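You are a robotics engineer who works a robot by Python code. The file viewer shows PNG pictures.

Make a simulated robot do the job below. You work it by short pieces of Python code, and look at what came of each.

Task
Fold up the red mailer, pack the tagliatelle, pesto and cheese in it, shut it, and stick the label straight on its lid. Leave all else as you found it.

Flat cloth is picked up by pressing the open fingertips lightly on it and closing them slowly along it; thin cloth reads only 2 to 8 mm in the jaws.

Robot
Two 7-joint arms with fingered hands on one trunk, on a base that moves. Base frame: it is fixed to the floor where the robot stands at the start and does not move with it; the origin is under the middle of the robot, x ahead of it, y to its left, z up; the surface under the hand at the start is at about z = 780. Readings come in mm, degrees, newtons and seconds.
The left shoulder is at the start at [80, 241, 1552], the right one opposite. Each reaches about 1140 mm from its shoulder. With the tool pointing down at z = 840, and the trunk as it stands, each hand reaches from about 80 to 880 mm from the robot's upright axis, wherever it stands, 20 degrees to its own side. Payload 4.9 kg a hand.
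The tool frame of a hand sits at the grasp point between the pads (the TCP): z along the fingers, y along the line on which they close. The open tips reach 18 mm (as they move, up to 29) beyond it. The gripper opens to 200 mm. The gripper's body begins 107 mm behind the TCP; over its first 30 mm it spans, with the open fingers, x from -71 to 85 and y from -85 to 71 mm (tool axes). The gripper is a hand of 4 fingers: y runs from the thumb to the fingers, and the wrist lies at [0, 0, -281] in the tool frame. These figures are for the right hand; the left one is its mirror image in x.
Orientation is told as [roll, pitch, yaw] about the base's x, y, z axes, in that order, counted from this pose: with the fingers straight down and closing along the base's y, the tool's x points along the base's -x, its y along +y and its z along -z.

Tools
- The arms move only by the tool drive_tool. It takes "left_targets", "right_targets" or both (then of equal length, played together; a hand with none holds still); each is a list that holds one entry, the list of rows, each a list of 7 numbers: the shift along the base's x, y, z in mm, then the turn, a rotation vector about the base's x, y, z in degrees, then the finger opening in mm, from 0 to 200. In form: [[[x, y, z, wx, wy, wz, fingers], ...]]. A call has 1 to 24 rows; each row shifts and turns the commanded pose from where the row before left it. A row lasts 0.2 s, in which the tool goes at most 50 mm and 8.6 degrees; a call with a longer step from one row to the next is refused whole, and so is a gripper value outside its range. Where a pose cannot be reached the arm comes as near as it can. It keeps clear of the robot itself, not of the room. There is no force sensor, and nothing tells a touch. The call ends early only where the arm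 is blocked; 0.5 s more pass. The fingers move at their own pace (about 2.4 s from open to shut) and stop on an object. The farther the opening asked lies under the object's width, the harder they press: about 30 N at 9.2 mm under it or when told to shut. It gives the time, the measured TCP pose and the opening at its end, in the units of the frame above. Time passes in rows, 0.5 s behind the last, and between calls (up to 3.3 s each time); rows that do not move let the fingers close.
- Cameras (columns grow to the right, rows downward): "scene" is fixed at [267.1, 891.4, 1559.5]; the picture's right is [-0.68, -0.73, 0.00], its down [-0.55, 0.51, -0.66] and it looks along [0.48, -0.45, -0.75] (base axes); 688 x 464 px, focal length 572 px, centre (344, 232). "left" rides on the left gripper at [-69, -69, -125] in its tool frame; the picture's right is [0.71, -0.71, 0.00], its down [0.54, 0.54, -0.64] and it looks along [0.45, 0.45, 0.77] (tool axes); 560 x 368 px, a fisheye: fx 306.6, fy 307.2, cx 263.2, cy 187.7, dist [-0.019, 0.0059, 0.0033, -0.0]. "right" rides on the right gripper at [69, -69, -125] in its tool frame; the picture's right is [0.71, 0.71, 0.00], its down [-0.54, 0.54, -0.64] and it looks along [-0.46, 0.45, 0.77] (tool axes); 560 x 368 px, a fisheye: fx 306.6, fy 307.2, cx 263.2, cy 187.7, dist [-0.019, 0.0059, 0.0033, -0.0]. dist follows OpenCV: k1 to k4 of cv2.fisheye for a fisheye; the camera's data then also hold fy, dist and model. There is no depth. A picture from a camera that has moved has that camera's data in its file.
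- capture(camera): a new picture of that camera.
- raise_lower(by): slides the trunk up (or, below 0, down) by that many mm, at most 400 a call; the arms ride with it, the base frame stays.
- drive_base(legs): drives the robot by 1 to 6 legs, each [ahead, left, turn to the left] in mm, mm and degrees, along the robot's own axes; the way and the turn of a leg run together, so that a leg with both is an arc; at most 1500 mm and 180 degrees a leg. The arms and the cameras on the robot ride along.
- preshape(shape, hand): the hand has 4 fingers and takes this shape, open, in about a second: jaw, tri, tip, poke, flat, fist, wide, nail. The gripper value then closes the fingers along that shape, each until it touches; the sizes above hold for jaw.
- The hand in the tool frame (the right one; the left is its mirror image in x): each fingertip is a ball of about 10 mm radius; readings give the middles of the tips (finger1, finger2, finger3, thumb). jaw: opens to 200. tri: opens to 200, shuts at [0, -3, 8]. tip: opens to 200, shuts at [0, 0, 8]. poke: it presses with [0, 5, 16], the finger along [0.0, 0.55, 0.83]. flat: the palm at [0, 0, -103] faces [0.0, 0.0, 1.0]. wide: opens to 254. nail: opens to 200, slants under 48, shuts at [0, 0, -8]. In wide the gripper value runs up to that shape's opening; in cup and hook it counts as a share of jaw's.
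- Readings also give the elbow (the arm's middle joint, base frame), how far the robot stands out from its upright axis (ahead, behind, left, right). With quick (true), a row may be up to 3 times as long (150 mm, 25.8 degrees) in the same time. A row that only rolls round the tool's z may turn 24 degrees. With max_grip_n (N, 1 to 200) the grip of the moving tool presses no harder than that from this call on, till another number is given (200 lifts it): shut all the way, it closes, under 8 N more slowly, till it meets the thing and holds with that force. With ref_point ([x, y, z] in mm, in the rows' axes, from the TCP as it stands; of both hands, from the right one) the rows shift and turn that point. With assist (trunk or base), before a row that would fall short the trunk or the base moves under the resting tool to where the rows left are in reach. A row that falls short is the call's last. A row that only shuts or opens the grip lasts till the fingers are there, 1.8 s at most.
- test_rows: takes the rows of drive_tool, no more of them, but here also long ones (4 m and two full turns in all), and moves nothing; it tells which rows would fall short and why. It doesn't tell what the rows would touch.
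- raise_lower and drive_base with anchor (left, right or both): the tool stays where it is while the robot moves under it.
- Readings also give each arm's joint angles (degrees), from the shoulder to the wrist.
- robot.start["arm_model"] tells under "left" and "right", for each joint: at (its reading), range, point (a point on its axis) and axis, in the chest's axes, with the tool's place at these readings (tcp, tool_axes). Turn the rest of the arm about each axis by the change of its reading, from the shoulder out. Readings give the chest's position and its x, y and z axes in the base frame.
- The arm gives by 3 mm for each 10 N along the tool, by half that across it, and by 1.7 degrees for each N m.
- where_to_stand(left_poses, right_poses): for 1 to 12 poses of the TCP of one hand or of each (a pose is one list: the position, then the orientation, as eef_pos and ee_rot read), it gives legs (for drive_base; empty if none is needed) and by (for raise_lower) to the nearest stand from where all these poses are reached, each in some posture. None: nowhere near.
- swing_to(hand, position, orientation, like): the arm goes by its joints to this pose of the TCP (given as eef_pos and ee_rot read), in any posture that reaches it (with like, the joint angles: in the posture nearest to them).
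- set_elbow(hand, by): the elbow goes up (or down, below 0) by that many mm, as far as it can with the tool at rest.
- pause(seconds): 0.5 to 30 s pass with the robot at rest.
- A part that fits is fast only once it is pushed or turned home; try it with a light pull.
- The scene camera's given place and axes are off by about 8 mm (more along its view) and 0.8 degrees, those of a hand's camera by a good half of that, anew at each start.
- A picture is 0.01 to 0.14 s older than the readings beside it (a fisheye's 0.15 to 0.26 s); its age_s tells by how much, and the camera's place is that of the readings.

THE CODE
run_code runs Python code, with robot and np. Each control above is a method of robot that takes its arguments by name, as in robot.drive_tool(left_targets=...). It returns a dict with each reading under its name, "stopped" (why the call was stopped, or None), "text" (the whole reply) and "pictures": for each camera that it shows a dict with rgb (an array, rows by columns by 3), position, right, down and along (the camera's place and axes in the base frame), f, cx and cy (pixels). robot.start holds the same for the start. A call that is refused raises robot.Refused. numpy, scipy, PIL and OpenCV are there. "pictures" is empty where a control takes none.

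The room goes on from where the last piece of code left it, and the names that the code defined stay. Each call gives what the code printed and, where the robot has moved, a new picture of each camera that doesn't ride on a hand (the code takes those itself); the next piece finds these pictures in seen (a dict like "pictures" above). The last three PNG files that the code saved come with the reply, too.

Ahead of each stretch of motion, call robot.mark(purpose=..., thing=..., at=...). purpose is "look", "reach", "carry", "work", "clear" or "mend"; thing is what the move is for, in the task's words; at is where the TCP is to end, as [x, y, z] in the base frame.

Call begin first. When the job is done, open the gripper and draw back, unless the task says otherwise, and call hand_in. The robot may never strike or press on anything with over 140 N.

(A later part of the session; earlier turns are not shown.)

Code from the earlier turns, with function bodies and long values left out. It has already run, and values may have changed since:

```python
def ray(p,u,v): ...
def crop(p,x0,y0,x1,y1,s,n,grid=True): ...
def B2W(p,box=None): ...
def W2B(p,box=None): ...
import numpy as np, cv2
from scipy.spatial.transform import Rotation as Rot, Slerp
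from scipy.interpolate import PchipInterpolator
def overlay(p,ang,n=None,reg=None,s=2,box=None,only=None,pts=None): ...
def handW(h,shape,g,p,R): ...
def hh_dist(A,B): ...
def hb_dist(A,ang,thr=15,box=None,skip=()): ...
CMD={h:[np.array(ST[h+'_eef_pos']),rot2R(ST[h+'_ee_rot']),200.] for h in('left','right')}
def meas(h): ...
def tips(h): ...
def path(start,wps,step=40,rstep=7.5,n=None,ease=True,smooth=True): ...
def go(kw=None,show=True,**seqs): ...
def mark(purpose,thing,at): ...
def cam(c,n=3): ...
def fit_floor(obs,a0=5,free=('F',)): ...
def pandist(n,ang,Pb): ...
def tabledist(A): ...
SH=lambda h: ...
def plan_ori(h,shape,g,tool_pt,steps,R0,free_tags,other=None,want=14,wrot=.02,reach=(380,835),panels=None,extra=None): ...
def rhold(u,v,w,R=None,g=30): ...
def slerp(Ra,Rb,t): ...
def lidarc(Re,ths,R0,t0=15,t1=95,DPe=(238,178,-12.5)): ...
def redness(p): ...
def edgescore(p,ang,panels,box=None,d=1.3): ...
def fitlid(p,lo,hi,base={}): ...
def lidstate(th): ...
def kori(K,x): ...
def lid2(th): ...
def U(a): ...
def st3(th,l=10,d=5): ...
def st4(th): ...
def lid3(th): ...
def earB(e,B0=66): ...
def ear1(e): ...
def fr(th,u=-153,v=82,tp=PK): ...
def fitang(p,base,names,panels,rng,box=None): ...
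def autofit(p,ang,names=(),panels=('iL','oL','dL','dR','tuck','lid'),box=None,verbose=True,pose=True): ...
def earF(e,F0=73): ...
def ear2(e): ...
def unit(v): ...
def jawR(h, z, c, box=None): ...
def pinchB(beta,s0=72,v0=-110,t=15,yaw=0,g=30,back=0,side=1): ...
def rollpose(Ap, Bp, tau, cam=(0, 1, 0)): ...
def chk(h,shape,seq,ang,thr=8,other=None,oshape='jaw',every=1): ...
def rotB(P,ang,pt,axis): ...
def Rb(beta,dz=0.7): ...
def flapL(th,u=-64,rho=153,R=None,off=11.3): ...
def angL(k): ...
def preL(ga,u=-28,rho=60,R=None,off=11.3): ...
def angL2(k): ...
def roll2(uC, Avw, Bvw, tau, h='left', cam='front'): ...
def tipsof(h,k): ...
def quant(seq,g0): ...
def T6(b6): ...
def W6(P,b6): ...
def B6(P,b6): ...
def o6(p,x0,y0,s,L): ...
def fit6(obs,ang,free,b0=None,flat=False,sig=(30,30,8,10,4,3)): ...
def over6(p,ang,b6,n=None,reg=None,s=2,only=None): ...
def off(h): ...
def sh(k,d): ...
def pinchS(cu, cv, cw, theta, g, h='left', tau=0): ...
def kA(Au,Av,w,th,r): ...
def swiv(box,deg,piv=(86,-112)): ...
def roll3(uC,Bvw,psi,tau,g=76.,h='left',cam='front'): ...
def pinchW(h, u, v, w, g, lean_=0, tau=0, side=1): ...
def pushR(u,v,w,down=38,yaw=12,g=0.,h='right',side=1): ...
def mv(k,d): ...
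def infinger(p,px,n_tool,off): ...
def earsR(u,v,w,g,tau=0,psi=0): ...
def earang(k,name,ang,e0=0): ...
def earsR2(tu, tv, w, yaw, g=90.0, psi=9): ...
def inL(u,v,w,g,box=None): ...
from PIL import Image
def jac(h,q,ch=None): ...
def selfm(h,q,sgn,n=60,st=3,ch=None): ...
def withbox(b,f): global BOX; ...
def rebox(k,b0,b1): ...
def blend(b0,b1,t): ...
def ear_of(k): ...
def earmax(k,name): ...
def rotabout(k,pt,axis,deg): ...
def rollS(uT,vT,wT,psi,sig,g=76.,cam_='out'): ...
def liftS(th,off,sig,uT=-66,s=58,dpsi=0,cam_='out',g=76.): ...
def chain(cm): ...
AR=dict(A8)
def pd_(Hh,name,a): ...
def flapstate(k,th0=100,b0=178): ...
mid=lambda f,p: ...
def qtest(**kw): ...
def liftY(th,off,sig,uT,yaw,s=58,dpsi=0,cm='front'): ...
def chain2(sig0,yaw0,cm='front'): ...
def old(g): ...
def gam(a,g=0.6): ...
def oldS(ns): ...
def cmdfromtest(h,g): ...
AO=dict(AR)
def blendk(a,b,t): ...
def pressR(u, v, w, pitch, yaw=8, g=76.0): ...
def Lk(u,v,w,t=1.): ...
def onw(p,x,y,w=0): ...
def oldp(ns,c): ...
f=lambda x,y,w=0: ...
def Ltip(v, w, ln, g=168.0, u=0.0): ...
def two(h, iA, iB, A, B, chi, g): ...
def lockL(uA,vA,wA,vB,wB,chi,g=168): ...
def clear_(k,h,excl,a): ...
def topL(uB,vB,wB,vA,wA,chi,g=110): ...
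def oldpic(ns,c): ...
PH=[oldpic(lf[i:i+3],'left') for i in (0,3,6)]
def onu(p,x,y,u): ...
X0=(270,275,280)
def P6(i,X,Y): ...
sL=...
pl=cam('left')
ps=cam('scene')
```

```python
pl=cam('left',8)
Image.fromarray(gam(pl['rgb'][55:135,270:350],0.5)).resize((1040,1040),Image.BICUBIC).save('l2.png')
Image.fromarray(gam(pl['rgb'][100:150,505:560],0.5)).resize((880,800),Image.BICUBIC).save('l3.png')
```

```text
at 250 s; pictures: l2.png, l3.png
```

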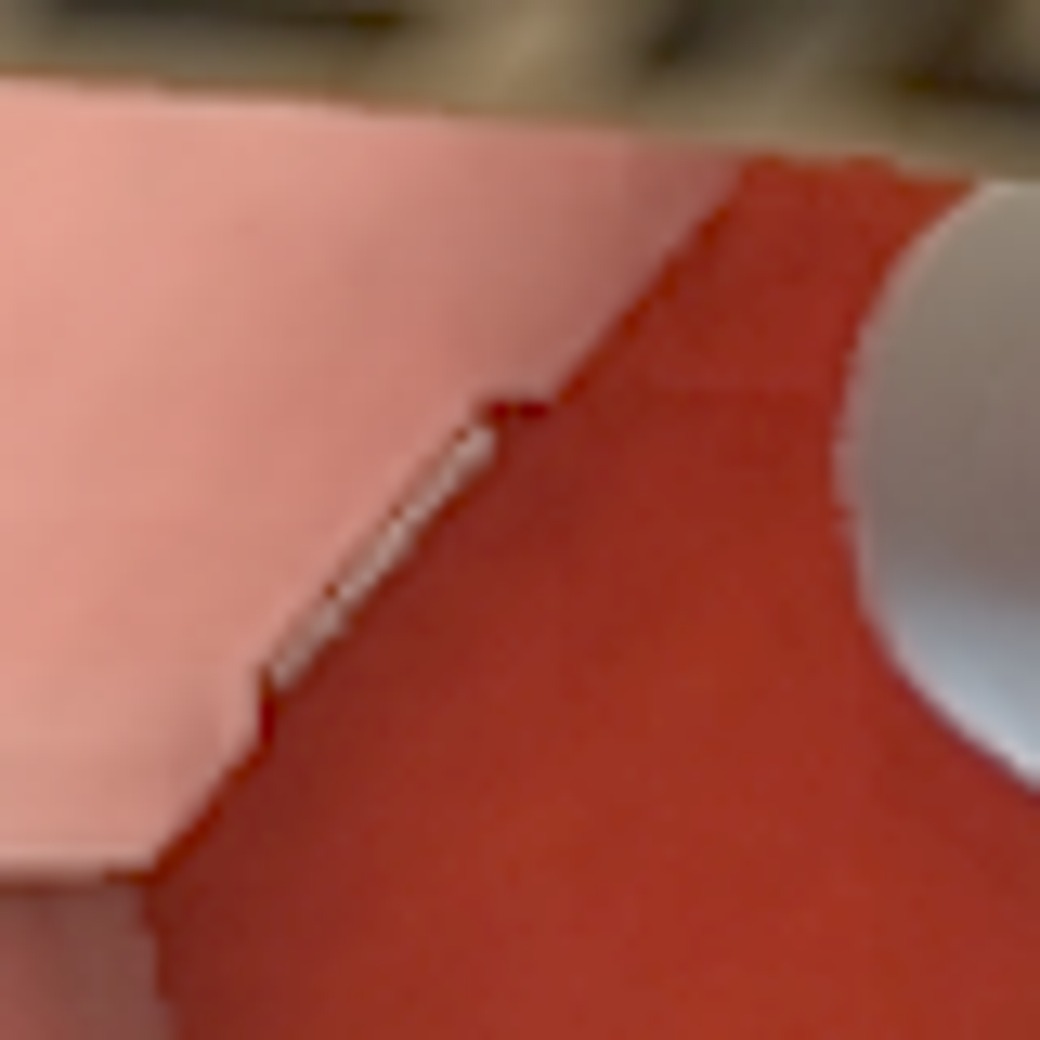

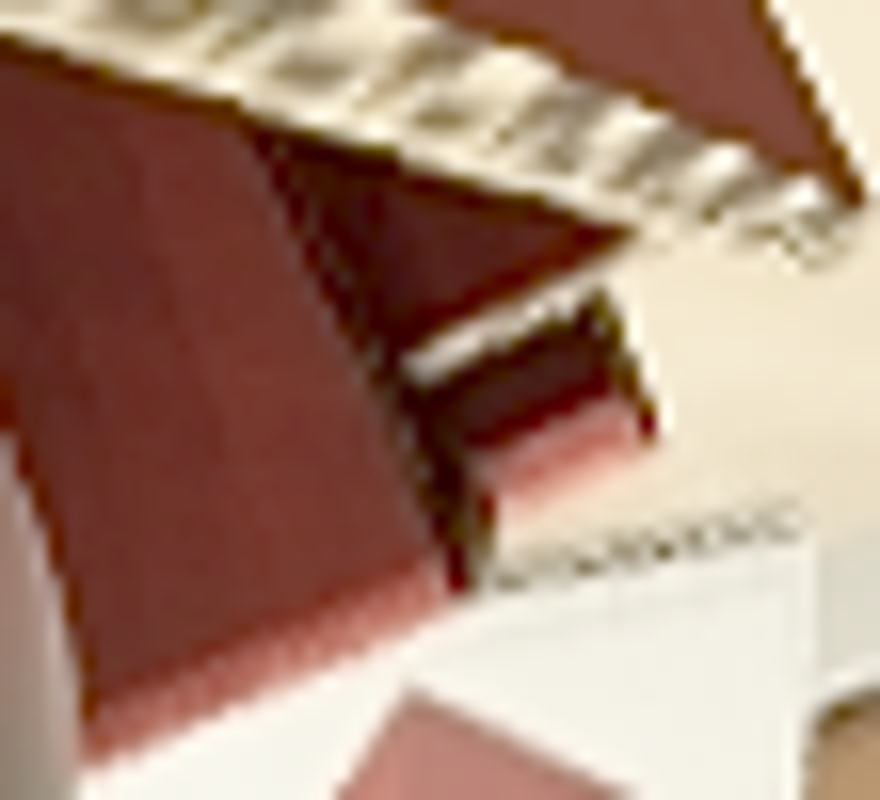

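```python
obs=o6(pl,0,0,2,[('lid',(169,121,0),595,454),('B',[(86,-100,0),(86,100,0)],400,254),('B',[(86,-100,0),(86,100,0)],520,246),('lid',[(169,-100,0),(169,100,0)],300,493),('lid',[(169,-100,0),(169,100,0)],500,466)])
obs+=o6(ps,460,110,6,[('floor',(86,134,-2.3),134,510),('floor',(-86,134,-2.3),565,848)])
pr=cam('right'); o=autofit(pr,AO,(),('iR','oR'))
b6,a6=fit6(obs,AR,('B',),None,True)
print(CMD['left'], tipsof('left',CMD['left']).round(1))
```

```text
auto [544.8   47.36 783.6   -7.23] {} 241
b6 [541.73  45.09 783.6   -8.02   0.     0.  ] sd [2.39 1.76 9.6  0.97 4.8  3.6 ] {'B': (95.8, 2.4)} res [1.6 0.6 1.  2.  0.6 1.7 0.7]
[array([584.15, 126.1 , 836.36]), array([[ 0.42,  0.73,  0.54],
       [ 0.72, -0.63,  0.28],
       [ 0.55,  0.27, -0.79]]), 110.0] [[ 14.8  34.   10.8]
 [ 88.5  48.5  63.8]
 [ 58.7 133.5  82. ]
 [-15.  119.   29. ]]
at 250 s; pictures: none, as the robot has not moved
```

```python
BOX=np.array([545.,49.2,783.6,-7.4])
def showL(seq,a=None,ex=(27,22),thr=7,h='left'):
    for k in seq:
        Hh=handW(h,'jaw',k[2],k[0],k[1]); o=hb_dist(Hh[~np.isin(Hh[:,4],ex)],AR if a is None else a,thr); print(round(k[2]),tipsof(h,k)[2:].round().tolist(),o)
print(np.round([W2B(t) for t in tips('left')],1))
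sL=[lockL(-19,114,33,128,93,14,110),lockL(-18,111,31,124,99,14.5,110),lockL(-17,117,31,126,99,15.5,110),lockL(-17,121,34,129,100,16,110),lockL(-17,122,38,130,101,16,110),lockL(-17,122,43,130,102,16,110)]
sP=[lockL(-18,121,42,129.5,96,16,110),lockL(-19,120,39,129,89,16,110),lockL(-19.5,119,36,128.5,84,16,110)]
showL(sL+sP)
```

```text
[[ 11.1  30.9  17.2]
 [ 79.9  49.2  71.8]
 [ 51.6 133.   91.7]
 [-19.8 113.5  35.6]]
110 [[49.0, 128.0, 93.0], [-19.0, 114.0, 33.0]] {'floor': (6.2, 7), 'B': (2.3, 17), 'lid': (3.7, 12), 'eFL': (6.0, 31), 'iL': (-0.4, 31)}
110 [[42.0, 124.0, 99.0], [-18.0, 111.0, 31.0]] {'floor': (5.5, 7), 'F': (2.0, 50), 'B': (6.5, 17), 'lid': (6.6, 17), 'iL': (2.6, 37)}
110 [[44.0, 126.0, 99.0], [-17.0, 117.0, 31.0]] {'floor': (4.5, 7), 'F': (0.9, 50), 'eFL': (2.4, 31), 'oL': (4.4, 31), 'iL': (-4.0, 31)}
110 [[46.0, 129.0, 100.0], [-17.0, 121.0, 34.0]] {'floor': (6.4, 7), 'F': (3.9, 30), 'eFL': (-1.9, 31), 'oL': (0.1, 31), 'iL': (-8.3, 31)}
110 [[49.0, 130.0, 101.0], [-17.0, 122.0, 38.0]] {'eFL': (-3.1, 31), 'oL': (-1.1, 31), 'sL': (5.0, 30), 'iL': (-9.5, 31)}
110 [[53.0, 130.0, 102.0], [-17.0, 122.0, 43.0]] {'B': (5.1, 17), 'lid': (5.1, 17), 'eFL': (-3.4, 31), 'oL': (-1.4, 31), 'sL': (1.3, 30), 'iL': (-9.8, 31)}
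110 [[56.0, 130.0, 96.0], [-18.0, 121.0, 42.0]] {'B': (2.8, 17), 'lid': (3.9, 12), 'eFL': (-2.5, 31), 'oL': (-0.5, 31), 'sL': (1.2, 31), 'iL': (-8.9, 31)}
110 [[58.0, 129.0, 89.0], [-19.0, 120.0, 39.0]] {'B': (1.2, 17), 'lid': (2.7, 12), 'eFL': (-1.5, 31), 'oL': (0.5, 31), 'sL': (2.4, 31), 'iL': (-7.9, 31)}
110 [[58.0, 128.0, 84.0], [-20.0, 119.0, 36.0]] {'floor': (4.4, 7), 'B': (0.1, 17), 'lid': (1.1, 11), 'eFL': (-0.4, 31), 'oL': (1.6, 31), 'sL': (3.9, 30), 'iL': (-6.8, 31)}
at 250 s; pictures: none, as the robot has not moved
```

```python
sL=[lockL(-18,113,32,127,93,14.5,110),lockL(-15,111,29,124,97,15,110),lockL(-14,117,29,127,98,16,110),lockL(-15,121,32,130,100,16.5,110),lockL(-16,122.5,36,131,101,17,110),lockL(-17,122.5,40,131,102,17,110),
    lockL(-19,121.5,40,130,97,17,110),lockL(-20,120.5,38,129,90,16.5,110),lockL(-21,119.5,35,128.5,84,16,110),lockL(-21,119.5,35,128.5,84,16,110)]
showL(sL)
r=go(left=sL)
pl=cam('left',5); ps=cam('scene')
print(np.round([W2B(t) for t in tips('left')],1))
overlay(pl,AR,'l.png',None,2); crop(ps,460,110,640,260,6,'s.png')
Image.fromarray(gam(pl['rgb'][55:135,270:350],0.5)).resize((800,800),Image.BICUBIC).save('l2.png')
```

```text
110 [[49.0, 127.0, 93.0], [-18.0, 113.0, 32.0]] {'floor': (4.8, 7), 'B': (1.2, 17), 'lid': (2.7, 12), 'iL': (0.6, 37)}
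110 [[45.0, 124.0, 97.0], [-15.0, 111.0, 29.0]] {'floor': (3.0, 7), 'F': (0.3, 50), 'B': (2.8, 17), 'lid': (3.1, 17), 'iL': (2.6, 37)}
110 [[46.0, 127.0, 98.0], [-14.0, 117.0, 29.0]] {'floor': (2.3, 7), 'F': (-2.8, 50), 'B': (4.9, 17), 'lid': (5.2, 17), 'eFL': (3.0, 37), 'oL': (5.0, 37), 'iL': (-3.4, 37)}
110 [[46.0, 130.0, 100.0], [-15.0, 121.0, 32.0]] {'floor': (4.4, 7), 'F': (1.1, 50), 'B': (6.1, 17), 'lid': (6.2, 17), 'eFL': (-1.1, 31), 'oL': (0.9, 31), 'iL': (-7.5, 31)}
110 [[48.0, 131.0, 101.0], [-16.0, 123.0, 36.0]] {'floor': (7.0, 7), 'B': (5.4, 17), 'lid': (5.6, 17), 'eFL': (-2.9, 31), 'oL': (-0.9, 31), 'iL': (-9.3, 31)}
110 [[50.0, 131.0, 102.0], [-17.0, 123.0, 40.0]] {'B': (4.9, 17), 'lid': (5.0, 17), 'eFL': (-3.1, 31), 'oL': (-1.1, 31), 'sL': (4.3, 30), 'iL': (-9.5, 31)}
110 [[53.0, 130.0, 97.0], [-19.0, 122.0, 40.0]] {'B': (4.1, 17), 'lid': (5.4, 12), 'eFL': (-2.4, 31), 'oL': (-0.4, 31), 'sL': (3.3, 30), 'iL': (-8.8, 31)}
110 [[55.0, 129.0, 90.0], [-20.0, 121.0, 38.0]] {'floor': (6.5, 7), 'B': (3.0, 17), 'lid': (4.8, 12), 'eFL': (-1.8, 31), 'oL': (0.2, 31), 'sL': (2.9, 30), 'iL': (-8.2, 31)}
110 [[56.0, 129.0, 84.0], [-21.0, 120.0, 35.0]] {'floor': (3.6, 7), 'B': (2.4, 17), 'lid': (3.8, 11), 'eFL': (-1.0, 31), 'oL': (1.0, 31), 'sL': (3.4, 30), 'iL': (-7.4, 31)}
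110 [[56.0, 129.0, 84.0], [-21.0, 120.0, 35.0]] {'floor': (3.6, 7), 'B': (2.4, 17), 'lid': (3.8, 11), 'eFL': (-1.0, 31), 'oL': (1.0, 31), 'sL': (3.4, 30), 'iL': (-7.4, 31)}
["left joints allow a turn about the tool's z of: [160.0, -190.0]"]
t 252.4 stopped None base [1.1, 3.3, -0.0] chest [0.1, -0.2, 1463.1]
left p [578.6 121.  844.3] box [24.1 75.5 60.7] err [-1.9 -2.5  5.4] rerr [ 0.7 -1.3  0.5] g 111.9 
   q [-22.4, -6.4, -6.6, 109.6, -31.3, -82.1, -13.3] elbow [72.0, 237.5, 1014.5] 
   tips [[-64.3, -0.2, 8.5], [0.4, 64.9, 8.5], [68.5, -0.7, 8.9], [0.3, -64.5, 8.1]]
right p [ 530.5 -186.2  825.5] box [  15.9 -235.3   41.9] err [ 2.6  3.6 11.3] rerr [ 0.4 -0.3  0.2] g 75.7 
   q [-41.2, -29.4, 16.8, 118.2, 163.4, 46.9, -10.3] elbow [-50.3, -372.5, 1054.4] 
   tips [[48.3, 0.0, 8.5], [-0.1, 47.5, 8.6], [-48.1, 0.9, 8.4], [0.3, -47.7, 8.1]]
[[  2.8  31.8  17.8]
 [ 78.8  40.5  68.4]
 [ 54.9 128.9  91.8]
 [-22.  116.6  40.2]]
at 252 s; pictures: scene, l.png, s.png, l2.png
```

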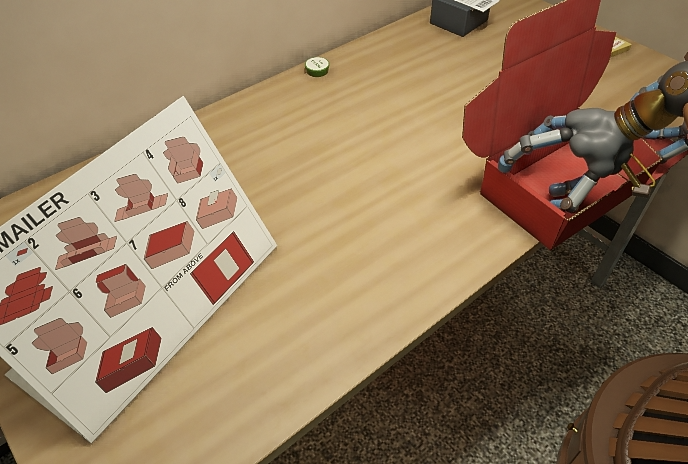

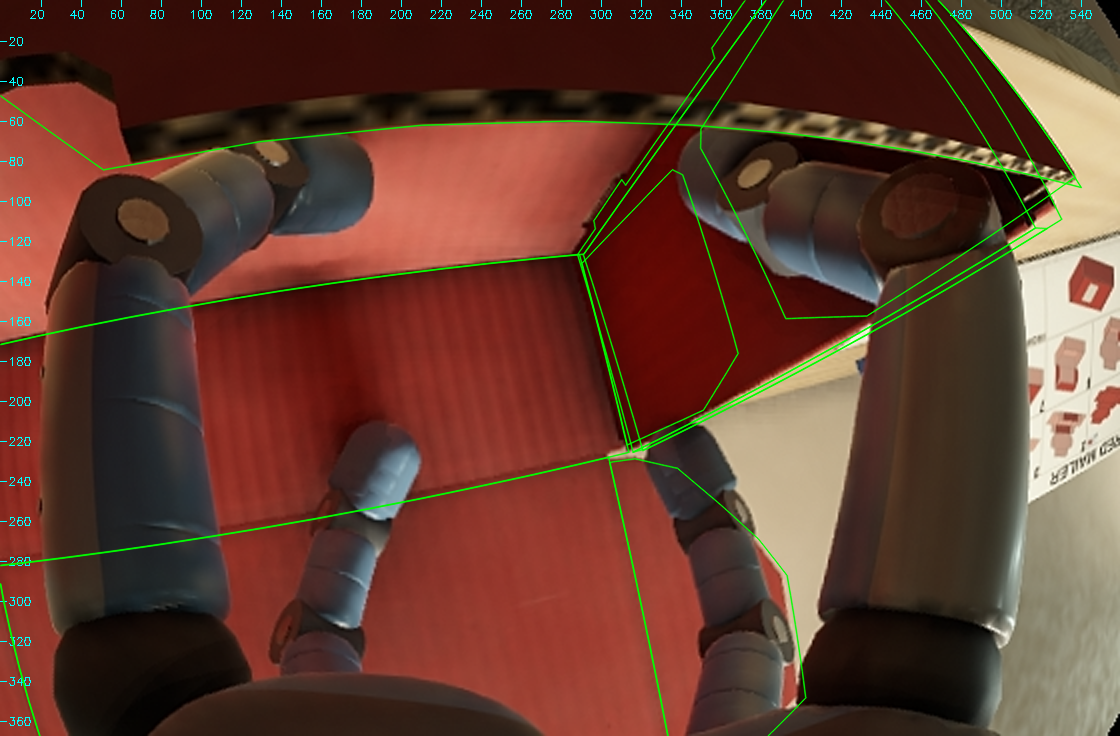

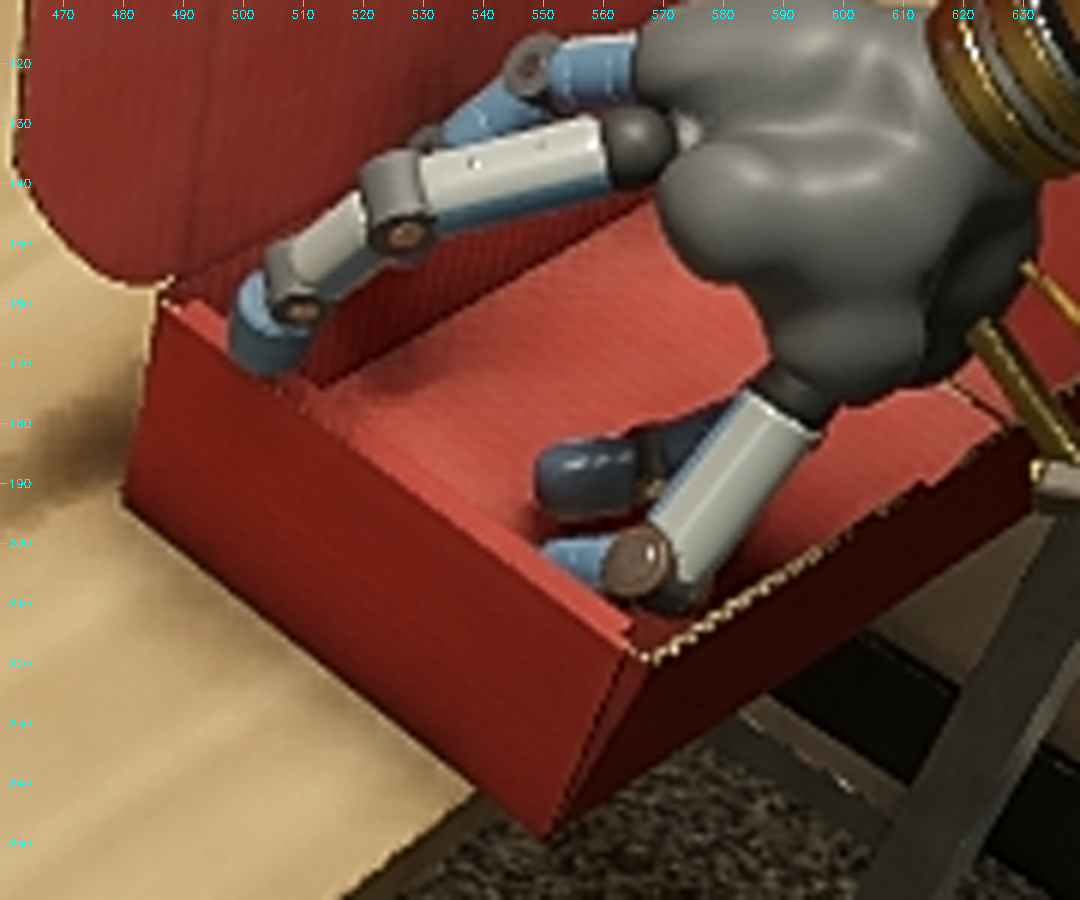

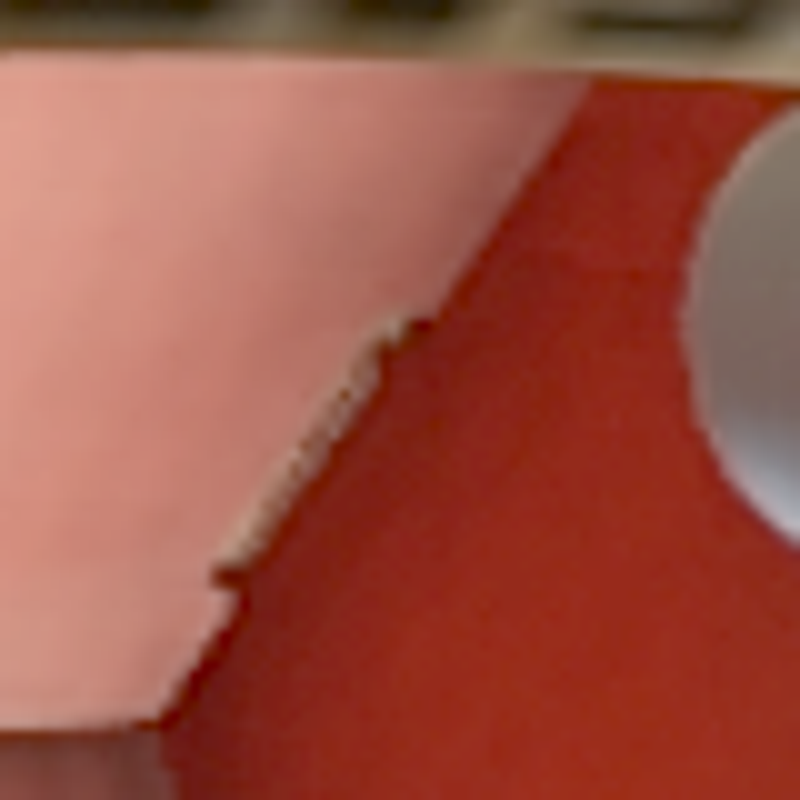

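```python
sL=[lockL(-21,119,32,128,80.5,15.5,110),lockL(-21,119,32,128,80.5,15.5,110),lockL(-23,115.5,35,127,85,15,110),lockL(-24,113.5,39,125,94,15,110),lockL(-24,109,42,119,101,15,110),lockL(-26,103,42,107,99,14,110)]
showL(sL)
r=go(left=sL)
pl=cam('left',5); ps=cam('scene')
print(np.round([W2B(t) for t in tips('left')],1))
overlay(pl,AR,'l.png',None,2); crop(ps,460,110,640,260,6,'s.png')
Image.fromarray(gam(pl['rgb'][55:135,290:370],0.5)).resize((800,800),Image.BICUBIC).save('l2.png')
```

```text
110 [[57.0, 128.0, 80.0], [-21.0, 119.0, 32.0]] {'floor': (1.1, 7), 'B': (2.3, 17), 'lid': (3.8, 11), 'eFL': (-0.8, 31), 'oL': (1.2, 31), 'sL': (4.0, 30), 'iL': (-7.2, 31)}
110 [[57.0, 128.0, 80.0], [-21.0, 119.0, 32.0]] {'floor': (1.1, 7), 'B': (2.3, 17), 'lid': (3.8, 11), 'eFL': (-0.8, 31), 'oL': (1.2, 31), 'sL': (4.0, 30), 'iL': (-7.2, 31)}
110 [[53.0, 127.0, 85.0], [-23.0, 116.0, 35.0]] {'floor': (5.0, 7), 'B': (3.2, 17), 'lid': (4.5, 11), 'eFL': (3.3, 31), 'oL': (5.3, 31), 'iL': (-3.1, 31)}
110 [[49.0, 125.0, 94.0], [-24.0, 113.0, 39.0]] {'B': (6.8, 17), 'eFL': (5.6, 31), 'iL': (-0.8, 31)}
110 [[46.0, 119.0, 101.0], [-24.0, 109.0, 42.0]] {'F': (5.5, 30), 'iL': (3.5, 31)}
110 [[46.0, 107.0, 99.0], [-26.0, 103.0, 42.0]] {'F': (4.1, 30), 'iL': (6.9, 31)}
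["left joints allow a turn about the tool's z of: [160.0, -190.0]"]
t 254.1 stopped None base [1.1, 3.2, -0.0] chest [0.2, 0.4, 1462.4]
left p [566.  105.8 852.1] box [13.5 58.8 68.5] err [-1.1  0.3  0.6] rerr [0.1 0.1 0.2] g 109.7 
   q [-23.3, -11.1, -6.8, 113.7, -31.1, -75.0, -13.9] elbow [36.8, 252.1, 1014.8] 
   tips [[-64.3, -0.2, 8.5], [0.4, 64.9, 8.5], [63.4, 0.2, 7.4], [0.3, -64.5, 8.1]]
right p [ 530.3 -186.5  825.4] box [  15.8 -235.6   41.8] err [ 2.4  3.3 11.2] rerr [ 0.2 -0.   0.2] g 75.6 
   q [-41.3, -29.5, 16.8, 118.3, 163.4, 47.4, -10.5] elbow [-50.3, -372.5, 1054.4] 
   tips [[48.3, 0.0, 8.5], [-0.1, 47.5, 8.6], [-48.3, -0.4, 8.3], [0.3, -47.7, 8.1]]
[[ -7.9  15.6  25.2]
 [ 64.2  19.5  81.8]
 [ 43.9 105.8  99.2]
 [-26.8 103.   43. ]]
at 254 s; pictures: scene, l.png, s.png, l2.png
```

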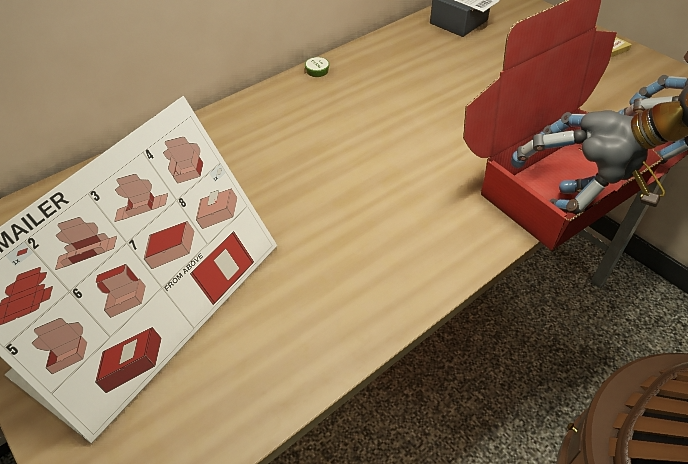

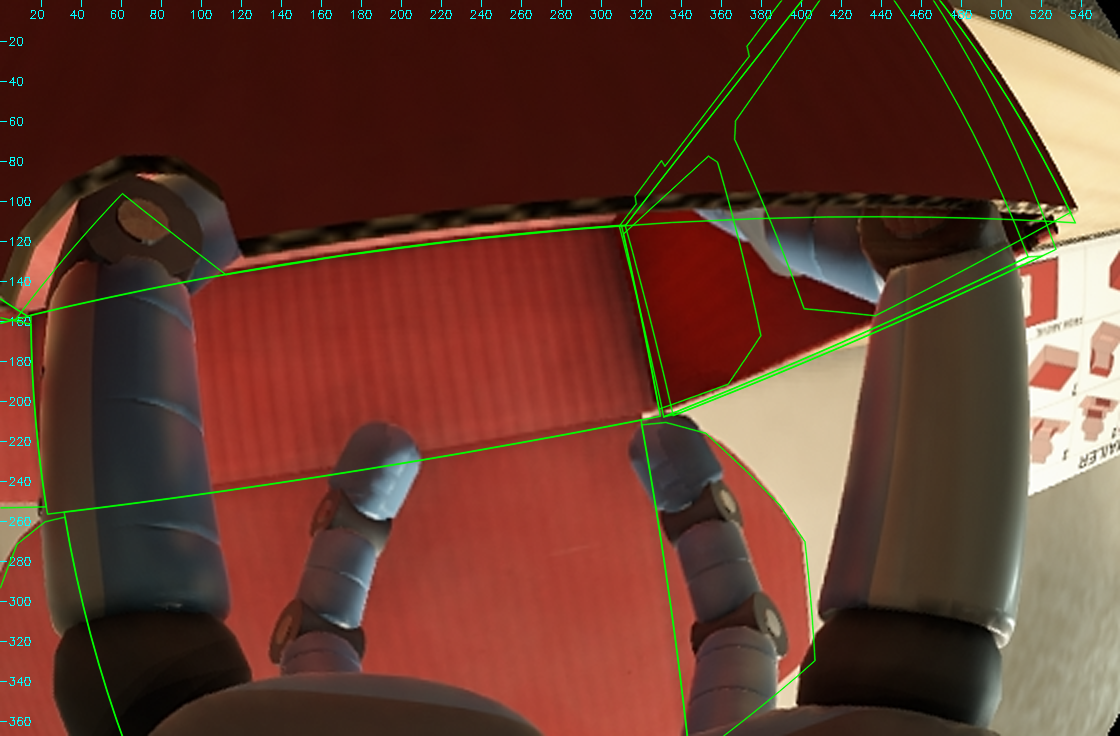

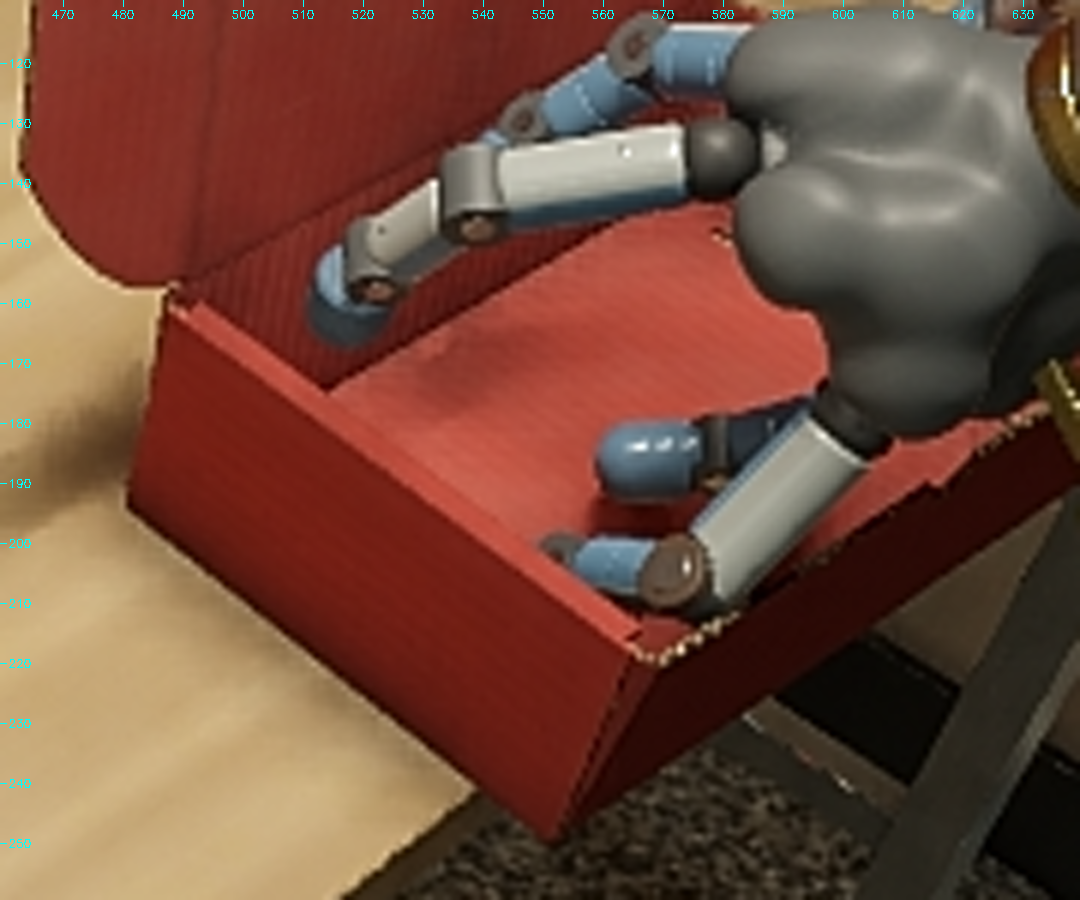

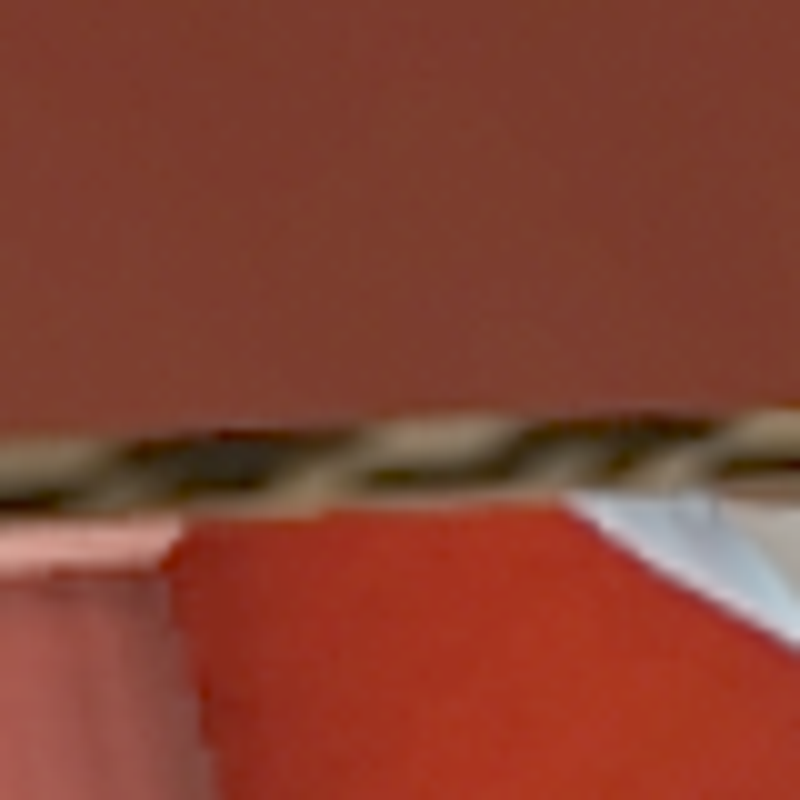

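```python
pr=cam('right'); o=autofit(pr,AO,(),('iR','oR'))
BOX=np.array([546.3,49.0,783.6,-7.6])
KK=[lockL(-32,101,39,101,86,12,113),lockL(-43,101,33,100,62,8,128),lockL(-56,101,25,101,36,4,148),Ltip(101,18,0.5,160),Ltip(101,10,0,160),Ltip(101,2.5,0,160)]
sL=path(CMD['left'],KK,step=16,rstep=7.5)
showL(sL,ex=(),thr=8)
res_=[]
for sig0,yaw0 in [(90,11),(90,14),(94,14),(90,6)]:
    Kpre=liftY(0,36,sig0,-120,yaw0)
    R0_=CMD['right'][1]
    mk=lambda f,p:[B2W(p),slerp(R0_,Kpre[1],f),76.]
    sR=path(CMD['right'],[mv(CMD['right'],(-3,0,22)),mk(.25,(-30,-232,72)),mk(.55,(-95,-229,66)),mk(.78,(-130,-227,38)),mk(.95,(-134,-226,-20)),Kpre],step=36,rstep=8)
    print(sig0,yaw0,len(sR),qtest(right=sR+chain2(sig0,yaw0)[:24-len(sR)]),'|',qtest(right=sR[1::2]+[Kpre]+chain2(sig0,yaw0)))
```

```text
auto [547.87  47.43 783.6   -7.76] {} 228
111 [[46.0, 105.0, 95.0], [-30.0, 102.0, 41.0]] {'F': (3.3, 30), 'iL': (7.0, 31)}
114 [[50.0, 101.0, 85.0], [-33.0, 101.0, 39.0]] {'F': (6.8, 30), 'iL': (7.0, 31)}
121 [[54.0, 101.0, 74.0], [-39.0, 101.0, 36.0]] {'iL': (6.7, 31)}
129 [[58.0, 100.0, 61.0], [-44.0, 101.0, 33.0]] {'iL': (6.5, 31)}
142 [[61.0, 101.0, 45.0], [-52.0, 101.0, 28.0]] {'floor': (7.3, 7), 'iL': (7.0, 31)}
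154 [[63.0, 100.0, 27.0], [-60.0, 100.0, 22.0]] {'floor': (7.0, 7)}
160 [[64.0, 101.0, 9.0], [-64.0, 101.0, 9.0]] {'floor': (-1.4, 7), 'iL': (7.4, 21)}
160 [[64.0, 101.0, 2.0], [-64.0, 101.0, 2.0]] {'floor': (-7.5, 7), 'iL': (7.4, 21)}
90 11 10 OK | OK
90 14 10 OK | OK
94 14 10 OK | OK
90 6 10 OK | OK
at 254 s; pictures: scene
```

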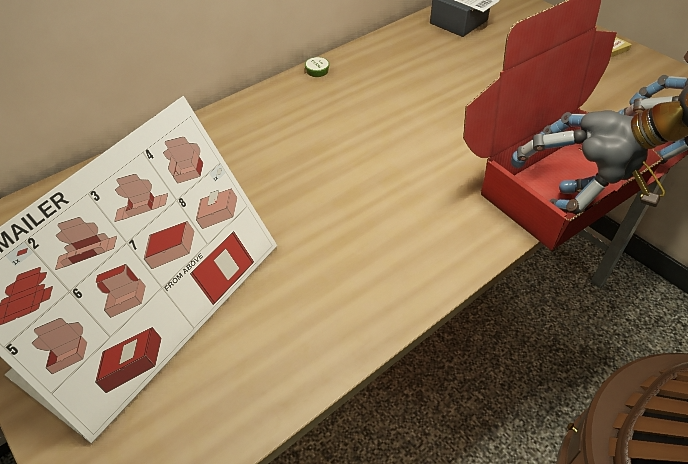

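```python
sL=sL[:6]+[Ltip(101,15,0,160),Ltip(101,8,0,160),Ltip(101,3,0,160)]
mark('reach','red mailer',sL[-1][0])
r=go(left=sL)
pl=cam('left',5)
overlay(pl,AR,'l.png',None,2)
Image.fromarray(gam(pl['rgb'][20:300,330:500])).resize((170*4,280*4),Image.LANCZOS).save('l2.png')
```

```text
["left joints allow a turn about the tool's z of: [140.0, -210.0]"]
t 256.4 stopped None base [1.1, 3.2, -0.0] chest [-0.3, -0.3, 1462.4]
left p [552.4  86.7 800.7] box [ 1.1 38.2 17.1] err [1.2 0.7 6.1] rerr [-0.4 -0.2  0. ] g 157.8 
   q [-17.4, 5.5, -0.7, 98.6, 0.3, -103.8, -34.4] elbow [160.0, 214.2, 1023.4] 
   tips [[-89.6, 0.0, 8.0], [-0.2, 89.0, 8.1], [88.6, -0.1, 8.4], [0.0, -90.7, 7.9]]
right p [ 529.5 -185.3  825.1] box [  14.3 -234.5   41.5] err [ 1.6  4.5 10.9] rerr [0.2 0.  0.4] g 75.6 
   q [-41.4, -29.5, 17.0, 118.3, 163.5, 47.2, -10.6] elbow [-48.2, -372.7, 1055.6] 
   tips [[48.3, 0.0, 8.5], [-0.1, 47.5, 8.6], [-48.3, -0.4, 8.3], [0.3, -47.7, 8.1]]
at 256 s; pictures: scene, l.png, l2.png
```

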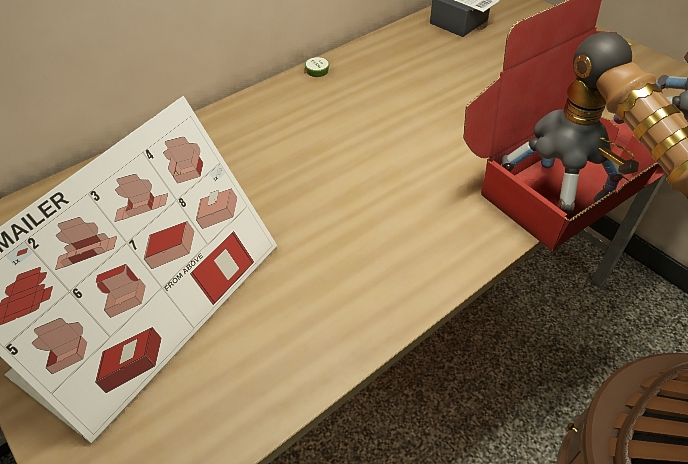

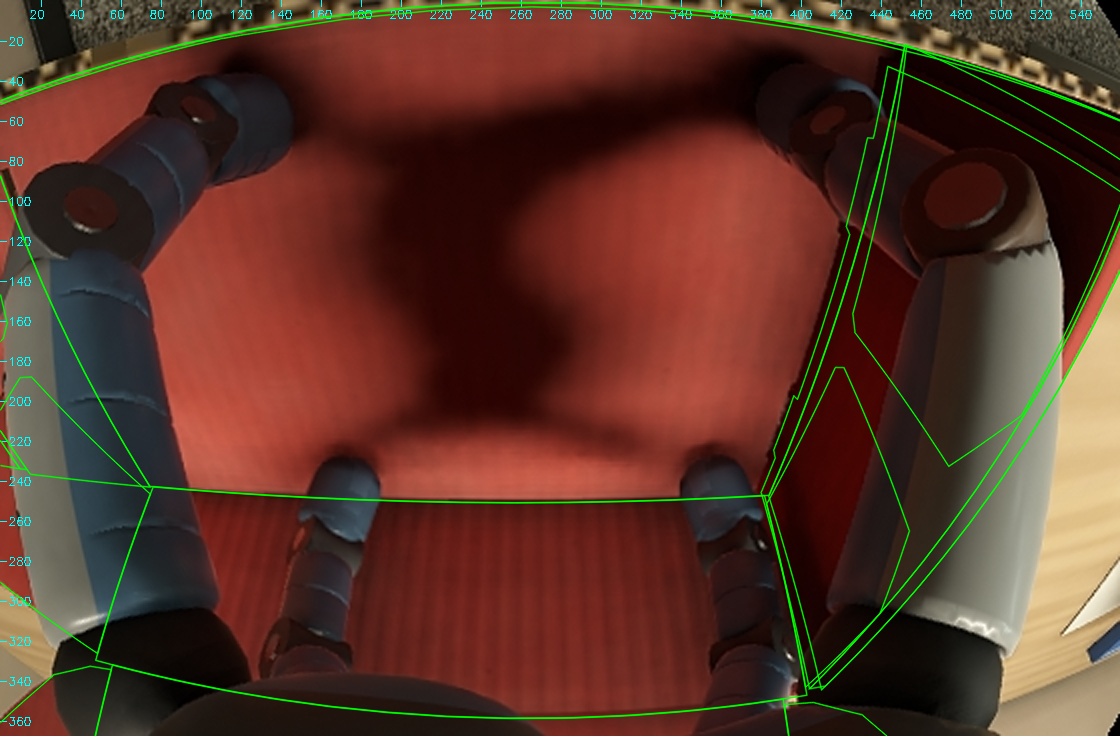

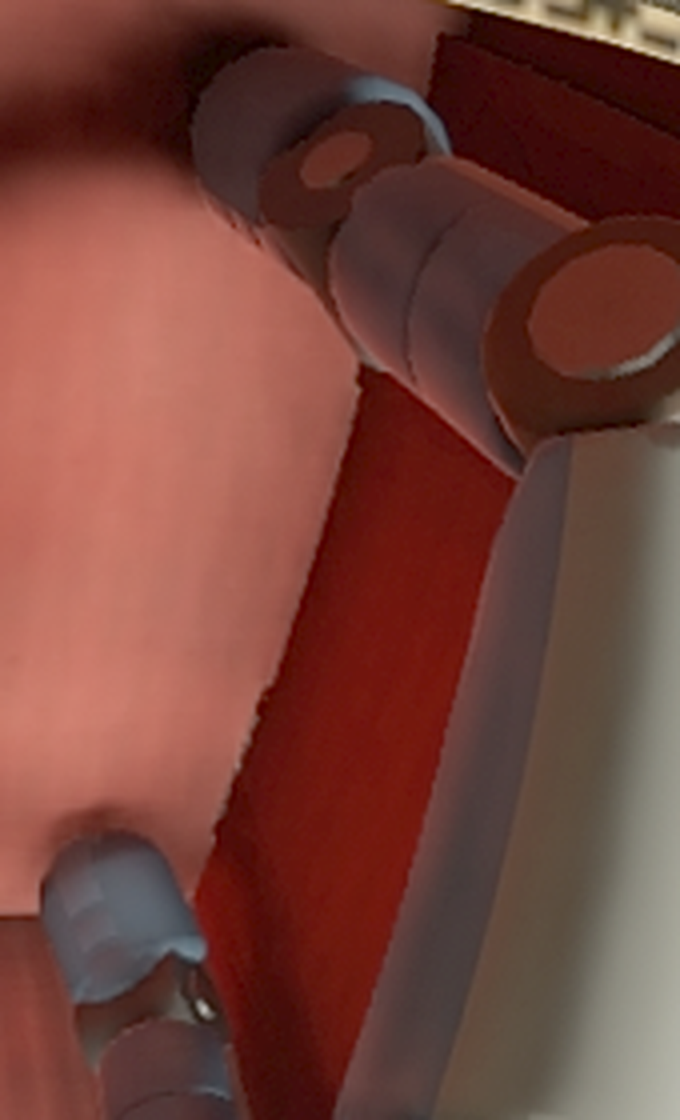

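```python
BOX=np.array([546.8,48.2,783.6,-7.7])
sig0,yaw0=90,8
Kpre=liftY(0,36,sig0,-120,yaw0); R0_=CMD['right'][1]
mk=lambda f,p:[B2W(p),slerp(R0_,Kpre[1],f),76.]
sR=path(CMD['right'],[mv(CMD['right'],(0,0,24)),mk(.25,(-30,-232,74)),mk(.55,(-95,-229,70)),mk(.78,(-134,-227,42)),mk(.95,(-138,-226,-20)),Kpre],step=32,rstep=7)
chk('right','jaw',sR,AR,22)
q_=qtest(right=sR+chain2(sig0,yaw0)[:24-len(sR)]); print(q_)
if q_=='OK':
    mark('reach','red mailer',Kpre[0])
    r=go(right=sR)
    pr=cam('right'); overlay(pr,AR,'r.png',None,2)
```

```text
0 [  13. -238.   48.] 76 {'oR': (6.9, 27), 'sR': (8.7, 27), 'iR': (6.9, 17)} tab 9 17 
1 [   0. -236.   67.] 76 {} tab 27 27 
2 [ -33. -232.   74.] 76 {} tab 33 17 
3 [ -64. -230.   73.] 76 {} tab 41 17 
4 [ -94. -229.   70.] 76 {} tab 59 17 
5 [-124. -228.   56.] 76 {} tab 77 17 
6 [-135. -227.   33.] 76 {} tab 82 17 
7 [-138. -226.    1.] 76 {} tab 82 17 
8 [-137. -226.  -29.] 76 {} tab 78 7 
9 [-128. -225.  -59.] 76 {} tab 70 7 
10 [-123. -225.  -70.] 76 {} tab 65 7 
OK
["right joints allow a turn about the tool's z of: [70.0, -210.0]"]
t 259.5 stopped None base [1.1, 3.2, -0.0] chest [1.3, -1.7, 1462.3]
left p [552.7  86.3 800.6] box [ 0.7 38.5 17. ] err [1.5 0.3 6. ] rerr [-0.1  0.   0.1] g 159.8 
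   q [-17.5, 5.6, -0.7, 98.4, 0.2, -104.0, -34.3] elbow [163.5, 216.0, 1021.4] 
   tips [[-90.7, 0.4, 7.6], [-0.5, 90.3, 8.1], [89.9, -0.6, 8.1], [0.0, -90.7, 7.9]]
right p [ 394.4 -158.6  715.2] box [-123.3 -225.4  -68.4] err [-0.2 -0.6  1.5] rerr [-0.   0.1  0.4] g 76.0 
   q [-36.5, -27.7, -5.9, 70.1, 48.5, 60.8, 102.5] elbow [-58.8, -339.1, 1048.0] 
   tips [[48.3, 0.0, 8.5], [-0.1, 47.5, 8.6], [-48.3, -0.4, 8.3], [0.3, -47.7, 8.1]]
at 260 s; pictures: scene, r.png
```

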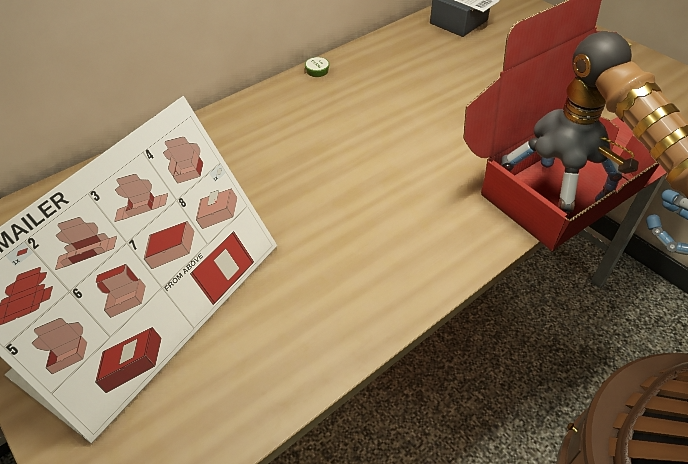

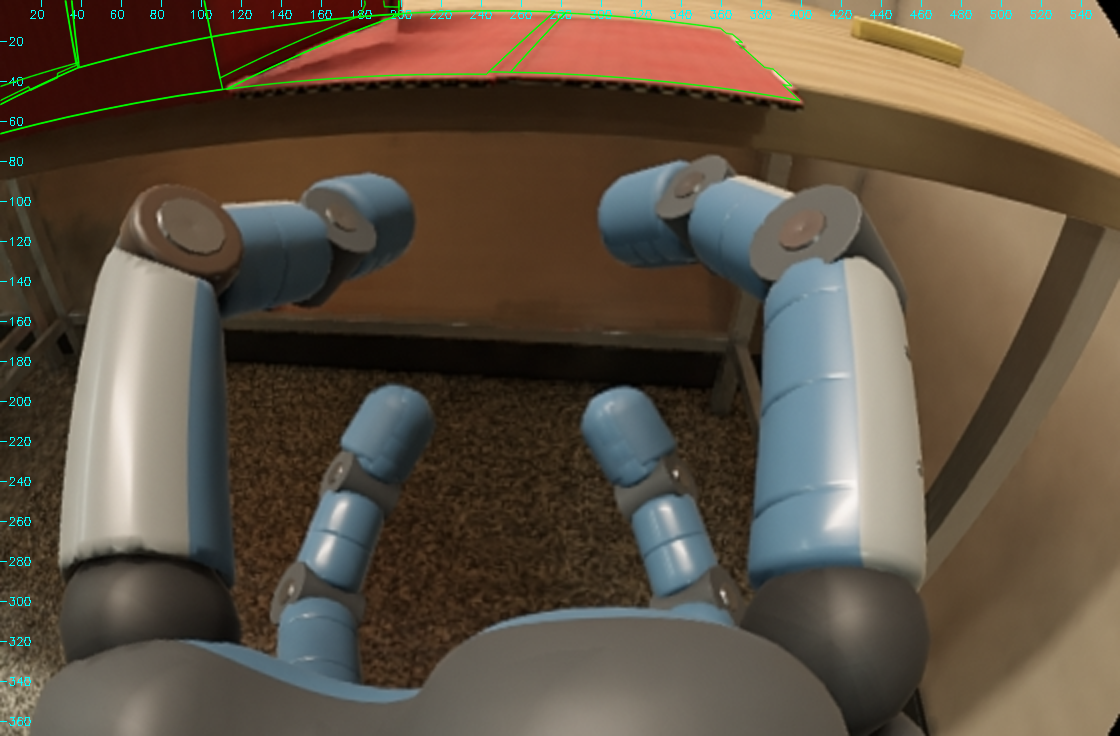

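```python
def Tarc(th,off,s=58): t=np.radians(th); return -s*np.cos(t)-off*np.sin(t),s*np.sin(t)-off*np.cos(t)
def poseP(P):
    uT,vT,wT,psi,sig,yw=P; k=rollS(uT,vT,wT,psi,sig,76.,'front'); return rotabout(k,B2W((uT,vT-132,wT)),(0,0,1),yw)
def ppath(PP,f,step=30,rstep=8.0):
    PP=np.array(PP,float); ks=[f(p) for p in PP]
    ds=[max(np.linalg.norm(b[0]-a[0])/step,np.degrees(np.linalg.norm(Rot.from_matrix(b[1]@a[1].T).as_rotvec()))/rstep,1e-3) for a,b in zip(ks,ks[1:])]
    s=np.r_[0,np.cumsum(ds)]; I=PchipInterpolator(s,PP); ss=np.linspace(0,s[-1],400); kk=[f(I(x)) for x in ss]
    d2=np.r_[0,np.cumsum([max(np.linalg.norm(b[0]-a[0])/step,np.degrees(np.linalg.norm(Rot.from_matrix(b[1]@a[1].T).as_rotvec()))/rstep) for a,b in zip(kk,kk[1:])])]
    n=int(np.ceil(d2[-1])); return [f(I(x)) for x in np.interp(np.linspace(0,d2[-1],n+1)[1:],d2,ss)]
PP=[(-120,*Tarc(0,36),180,90,8),(-72,*Tarc(0,34),180,90,8),(-69,*Tarc(10,25),170,90,8),(-68,*Tarc(25,24),155,90,7),(-68,*Tarc(42,23),138,90,6),(-67,*Tarc(60,21),120,88,4),(-64,*Tarc(77,16),103,73,0),(-58,*Tarc(88,12.6),88,55,0),
    (-48,-12.3,60,66,30,0),(-38,-12.3,60,45,8,0),(-34,-12.3,54,30,0,0),(-34,-12.3,44,20,0,0)]
seq=ppath(PP,poseP); print(len(seq))
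HL=handW('left','jaw',160,*meas('left')[:2])
for i,k in enumerate(seq):
    th,be,a=flapstate(k); Hh=handW('right','jaw',k[2],k[0],k[1]); td=tabledist(Hh)
    print(i,W2B(k[0]).round(),'th',th,'bend',be,{n:v for n,v in hb_dist(Hh,a,8).items() if n not in('oR','iR')},'tab',round(td.min()),'L',hh_dist(Hh,HL)[0],'L-iR',pd_(HL,'iR',a))
fence=[poseP((-34,-12.3,40,45,0,0)),poseP((-34,-12.3,29,76,0,0))]
print(qtest(right=seq[:24])); print(qtest(right=seq[1::2]+[seq[-1]]+fence))
```

```text
27
0 [ -94. -225.  -70.] th 0 bend 0 {} tab 36 L 145.7 L-iR 30
1 [ -73. -227.  -61.] th 0 bend 2.0 {} tab 15 L 139.7 L-iR 30
2 [ -71. -234.  -42.] th 9.0 bend 4.0 {} tab 14 L 137.8 L-iR 30
3 [ -71. -238.  -27.] th 18.0 bend 2.0 {} tab 18 L 135.5 L-iR 30
4 [ -70. -241.  -12.] th 26.0 bend 2.0 {} tab 13 L 133.5 L-iR 30
5 [ -71. -241.    3.] th 34.0 bend 0.0 {} tab 14 L 130.4 L-iR 30
6 [ -71. -239.   17.] th 42.0 bend 0.0 {} tab 16 L 126.6 L-iR 30
7 [ -71. -236.   32.] th 50.0 bend -2.0 {} tab 16 L 122.4 L-iR 30
8 [ -71. -230.   46.] th 59.0 bend -4.0 {} tab 15 L 117.2 L-iR 30
9 [ -70. -221.   59.] th 68.0 bend 0 {} tab 17 L 111.6 L-iR 30
10 [ -67. -212.   69.] th 76.0 bend 0 {} tab 22 L 106.5 L-iR 30
11 [ -63. -204.   77.] th 81.0 bend 0 {} tab 23 L 103.1 L-iR 30
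12 [ -57. -195.   83.] th 84.0 bend -6.0 {'eFR': (6.6, 31)} tab 25 L 100.7 L-iR 30
13 [ -52. -186.   88.] th 86.0 bend 0.0 {'F': (7.2, 31), 'eFR': (4.7, 31)} tab 29 L 98.6 L-iR 30
14 [ -46. -179.   92.] th 88.0 bend 6.0 {'eFR': (3.4, 37)} tab 34 L 97.7 L-iR 30
15 [ -41. -173.   95.] th 89.0 bend 12.0 {'eFR': (2.9, 37)} tab 41 L 97.0 L-iR 30
16 [ -35. -168.   98.] th 90.0 bend 20.0 {'eFR': (2.7, 37)} tab 50 L 95.2 L-iR 30
17 [ -30. -162.  100.] th 90.0 bend 30.0 {'eFR': (2.2, 37)} tab 51 L 89.4 L-iR 30
18 [ -25. -155.  101.] th 90 bend 38.0 {'eFR': (1.9, 37)} tab 51 L 83.6 L-iR 30
19 [ -20. -149.  100.] th 90 bend 48.0 {'eFR': (1.9, 37)} tab 51 L 77.8 L-iR 30
20 [ -15. -143.   99.] th 90 bend 58.0 {'eFR': (1.9, 37)} tab 52 L 72.4 L-iR 25.5
21 [ -11. -138.   97.] th 90 bend 66.0 {'eFR': (1.9, 37)} tab 52 L 67.2 L-iR 23.7
22 [  -7. -132.   94.] th 90 bend 74.0 {'eFR': (1.9, 37)} tab 52 L 61.8 L-iR 22.7
23 [  -4. -126.   91.] th 90 bend 84.0 {'eFR': (1.9, 37), 'eBR': (6.3, 27)} tab 52 L 56.2 L-iR 13.1
24 [  -1. -122.   84.] th 90 bend 98.0 {'eFR': (1.9, 37), 'eBR': (2.8, 27)} tab 49 L 50.4 L-iR 5.9
25 [  -0. -118.   75.] th 90 bend 112.0 {'eFR': (1.9, 37), 'eBR': (1.9, 27)} tab 45 L 43.5 L-iR 9.5
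26 [  -0. -115.   63.] th 90 bend 128.0 {'eFR': (1.9, 37), 'eBR': (1.9, 27)} tab 36 L 32.4 L-iR 19.2
OK
OK
at 260 s; pictures: scene
```

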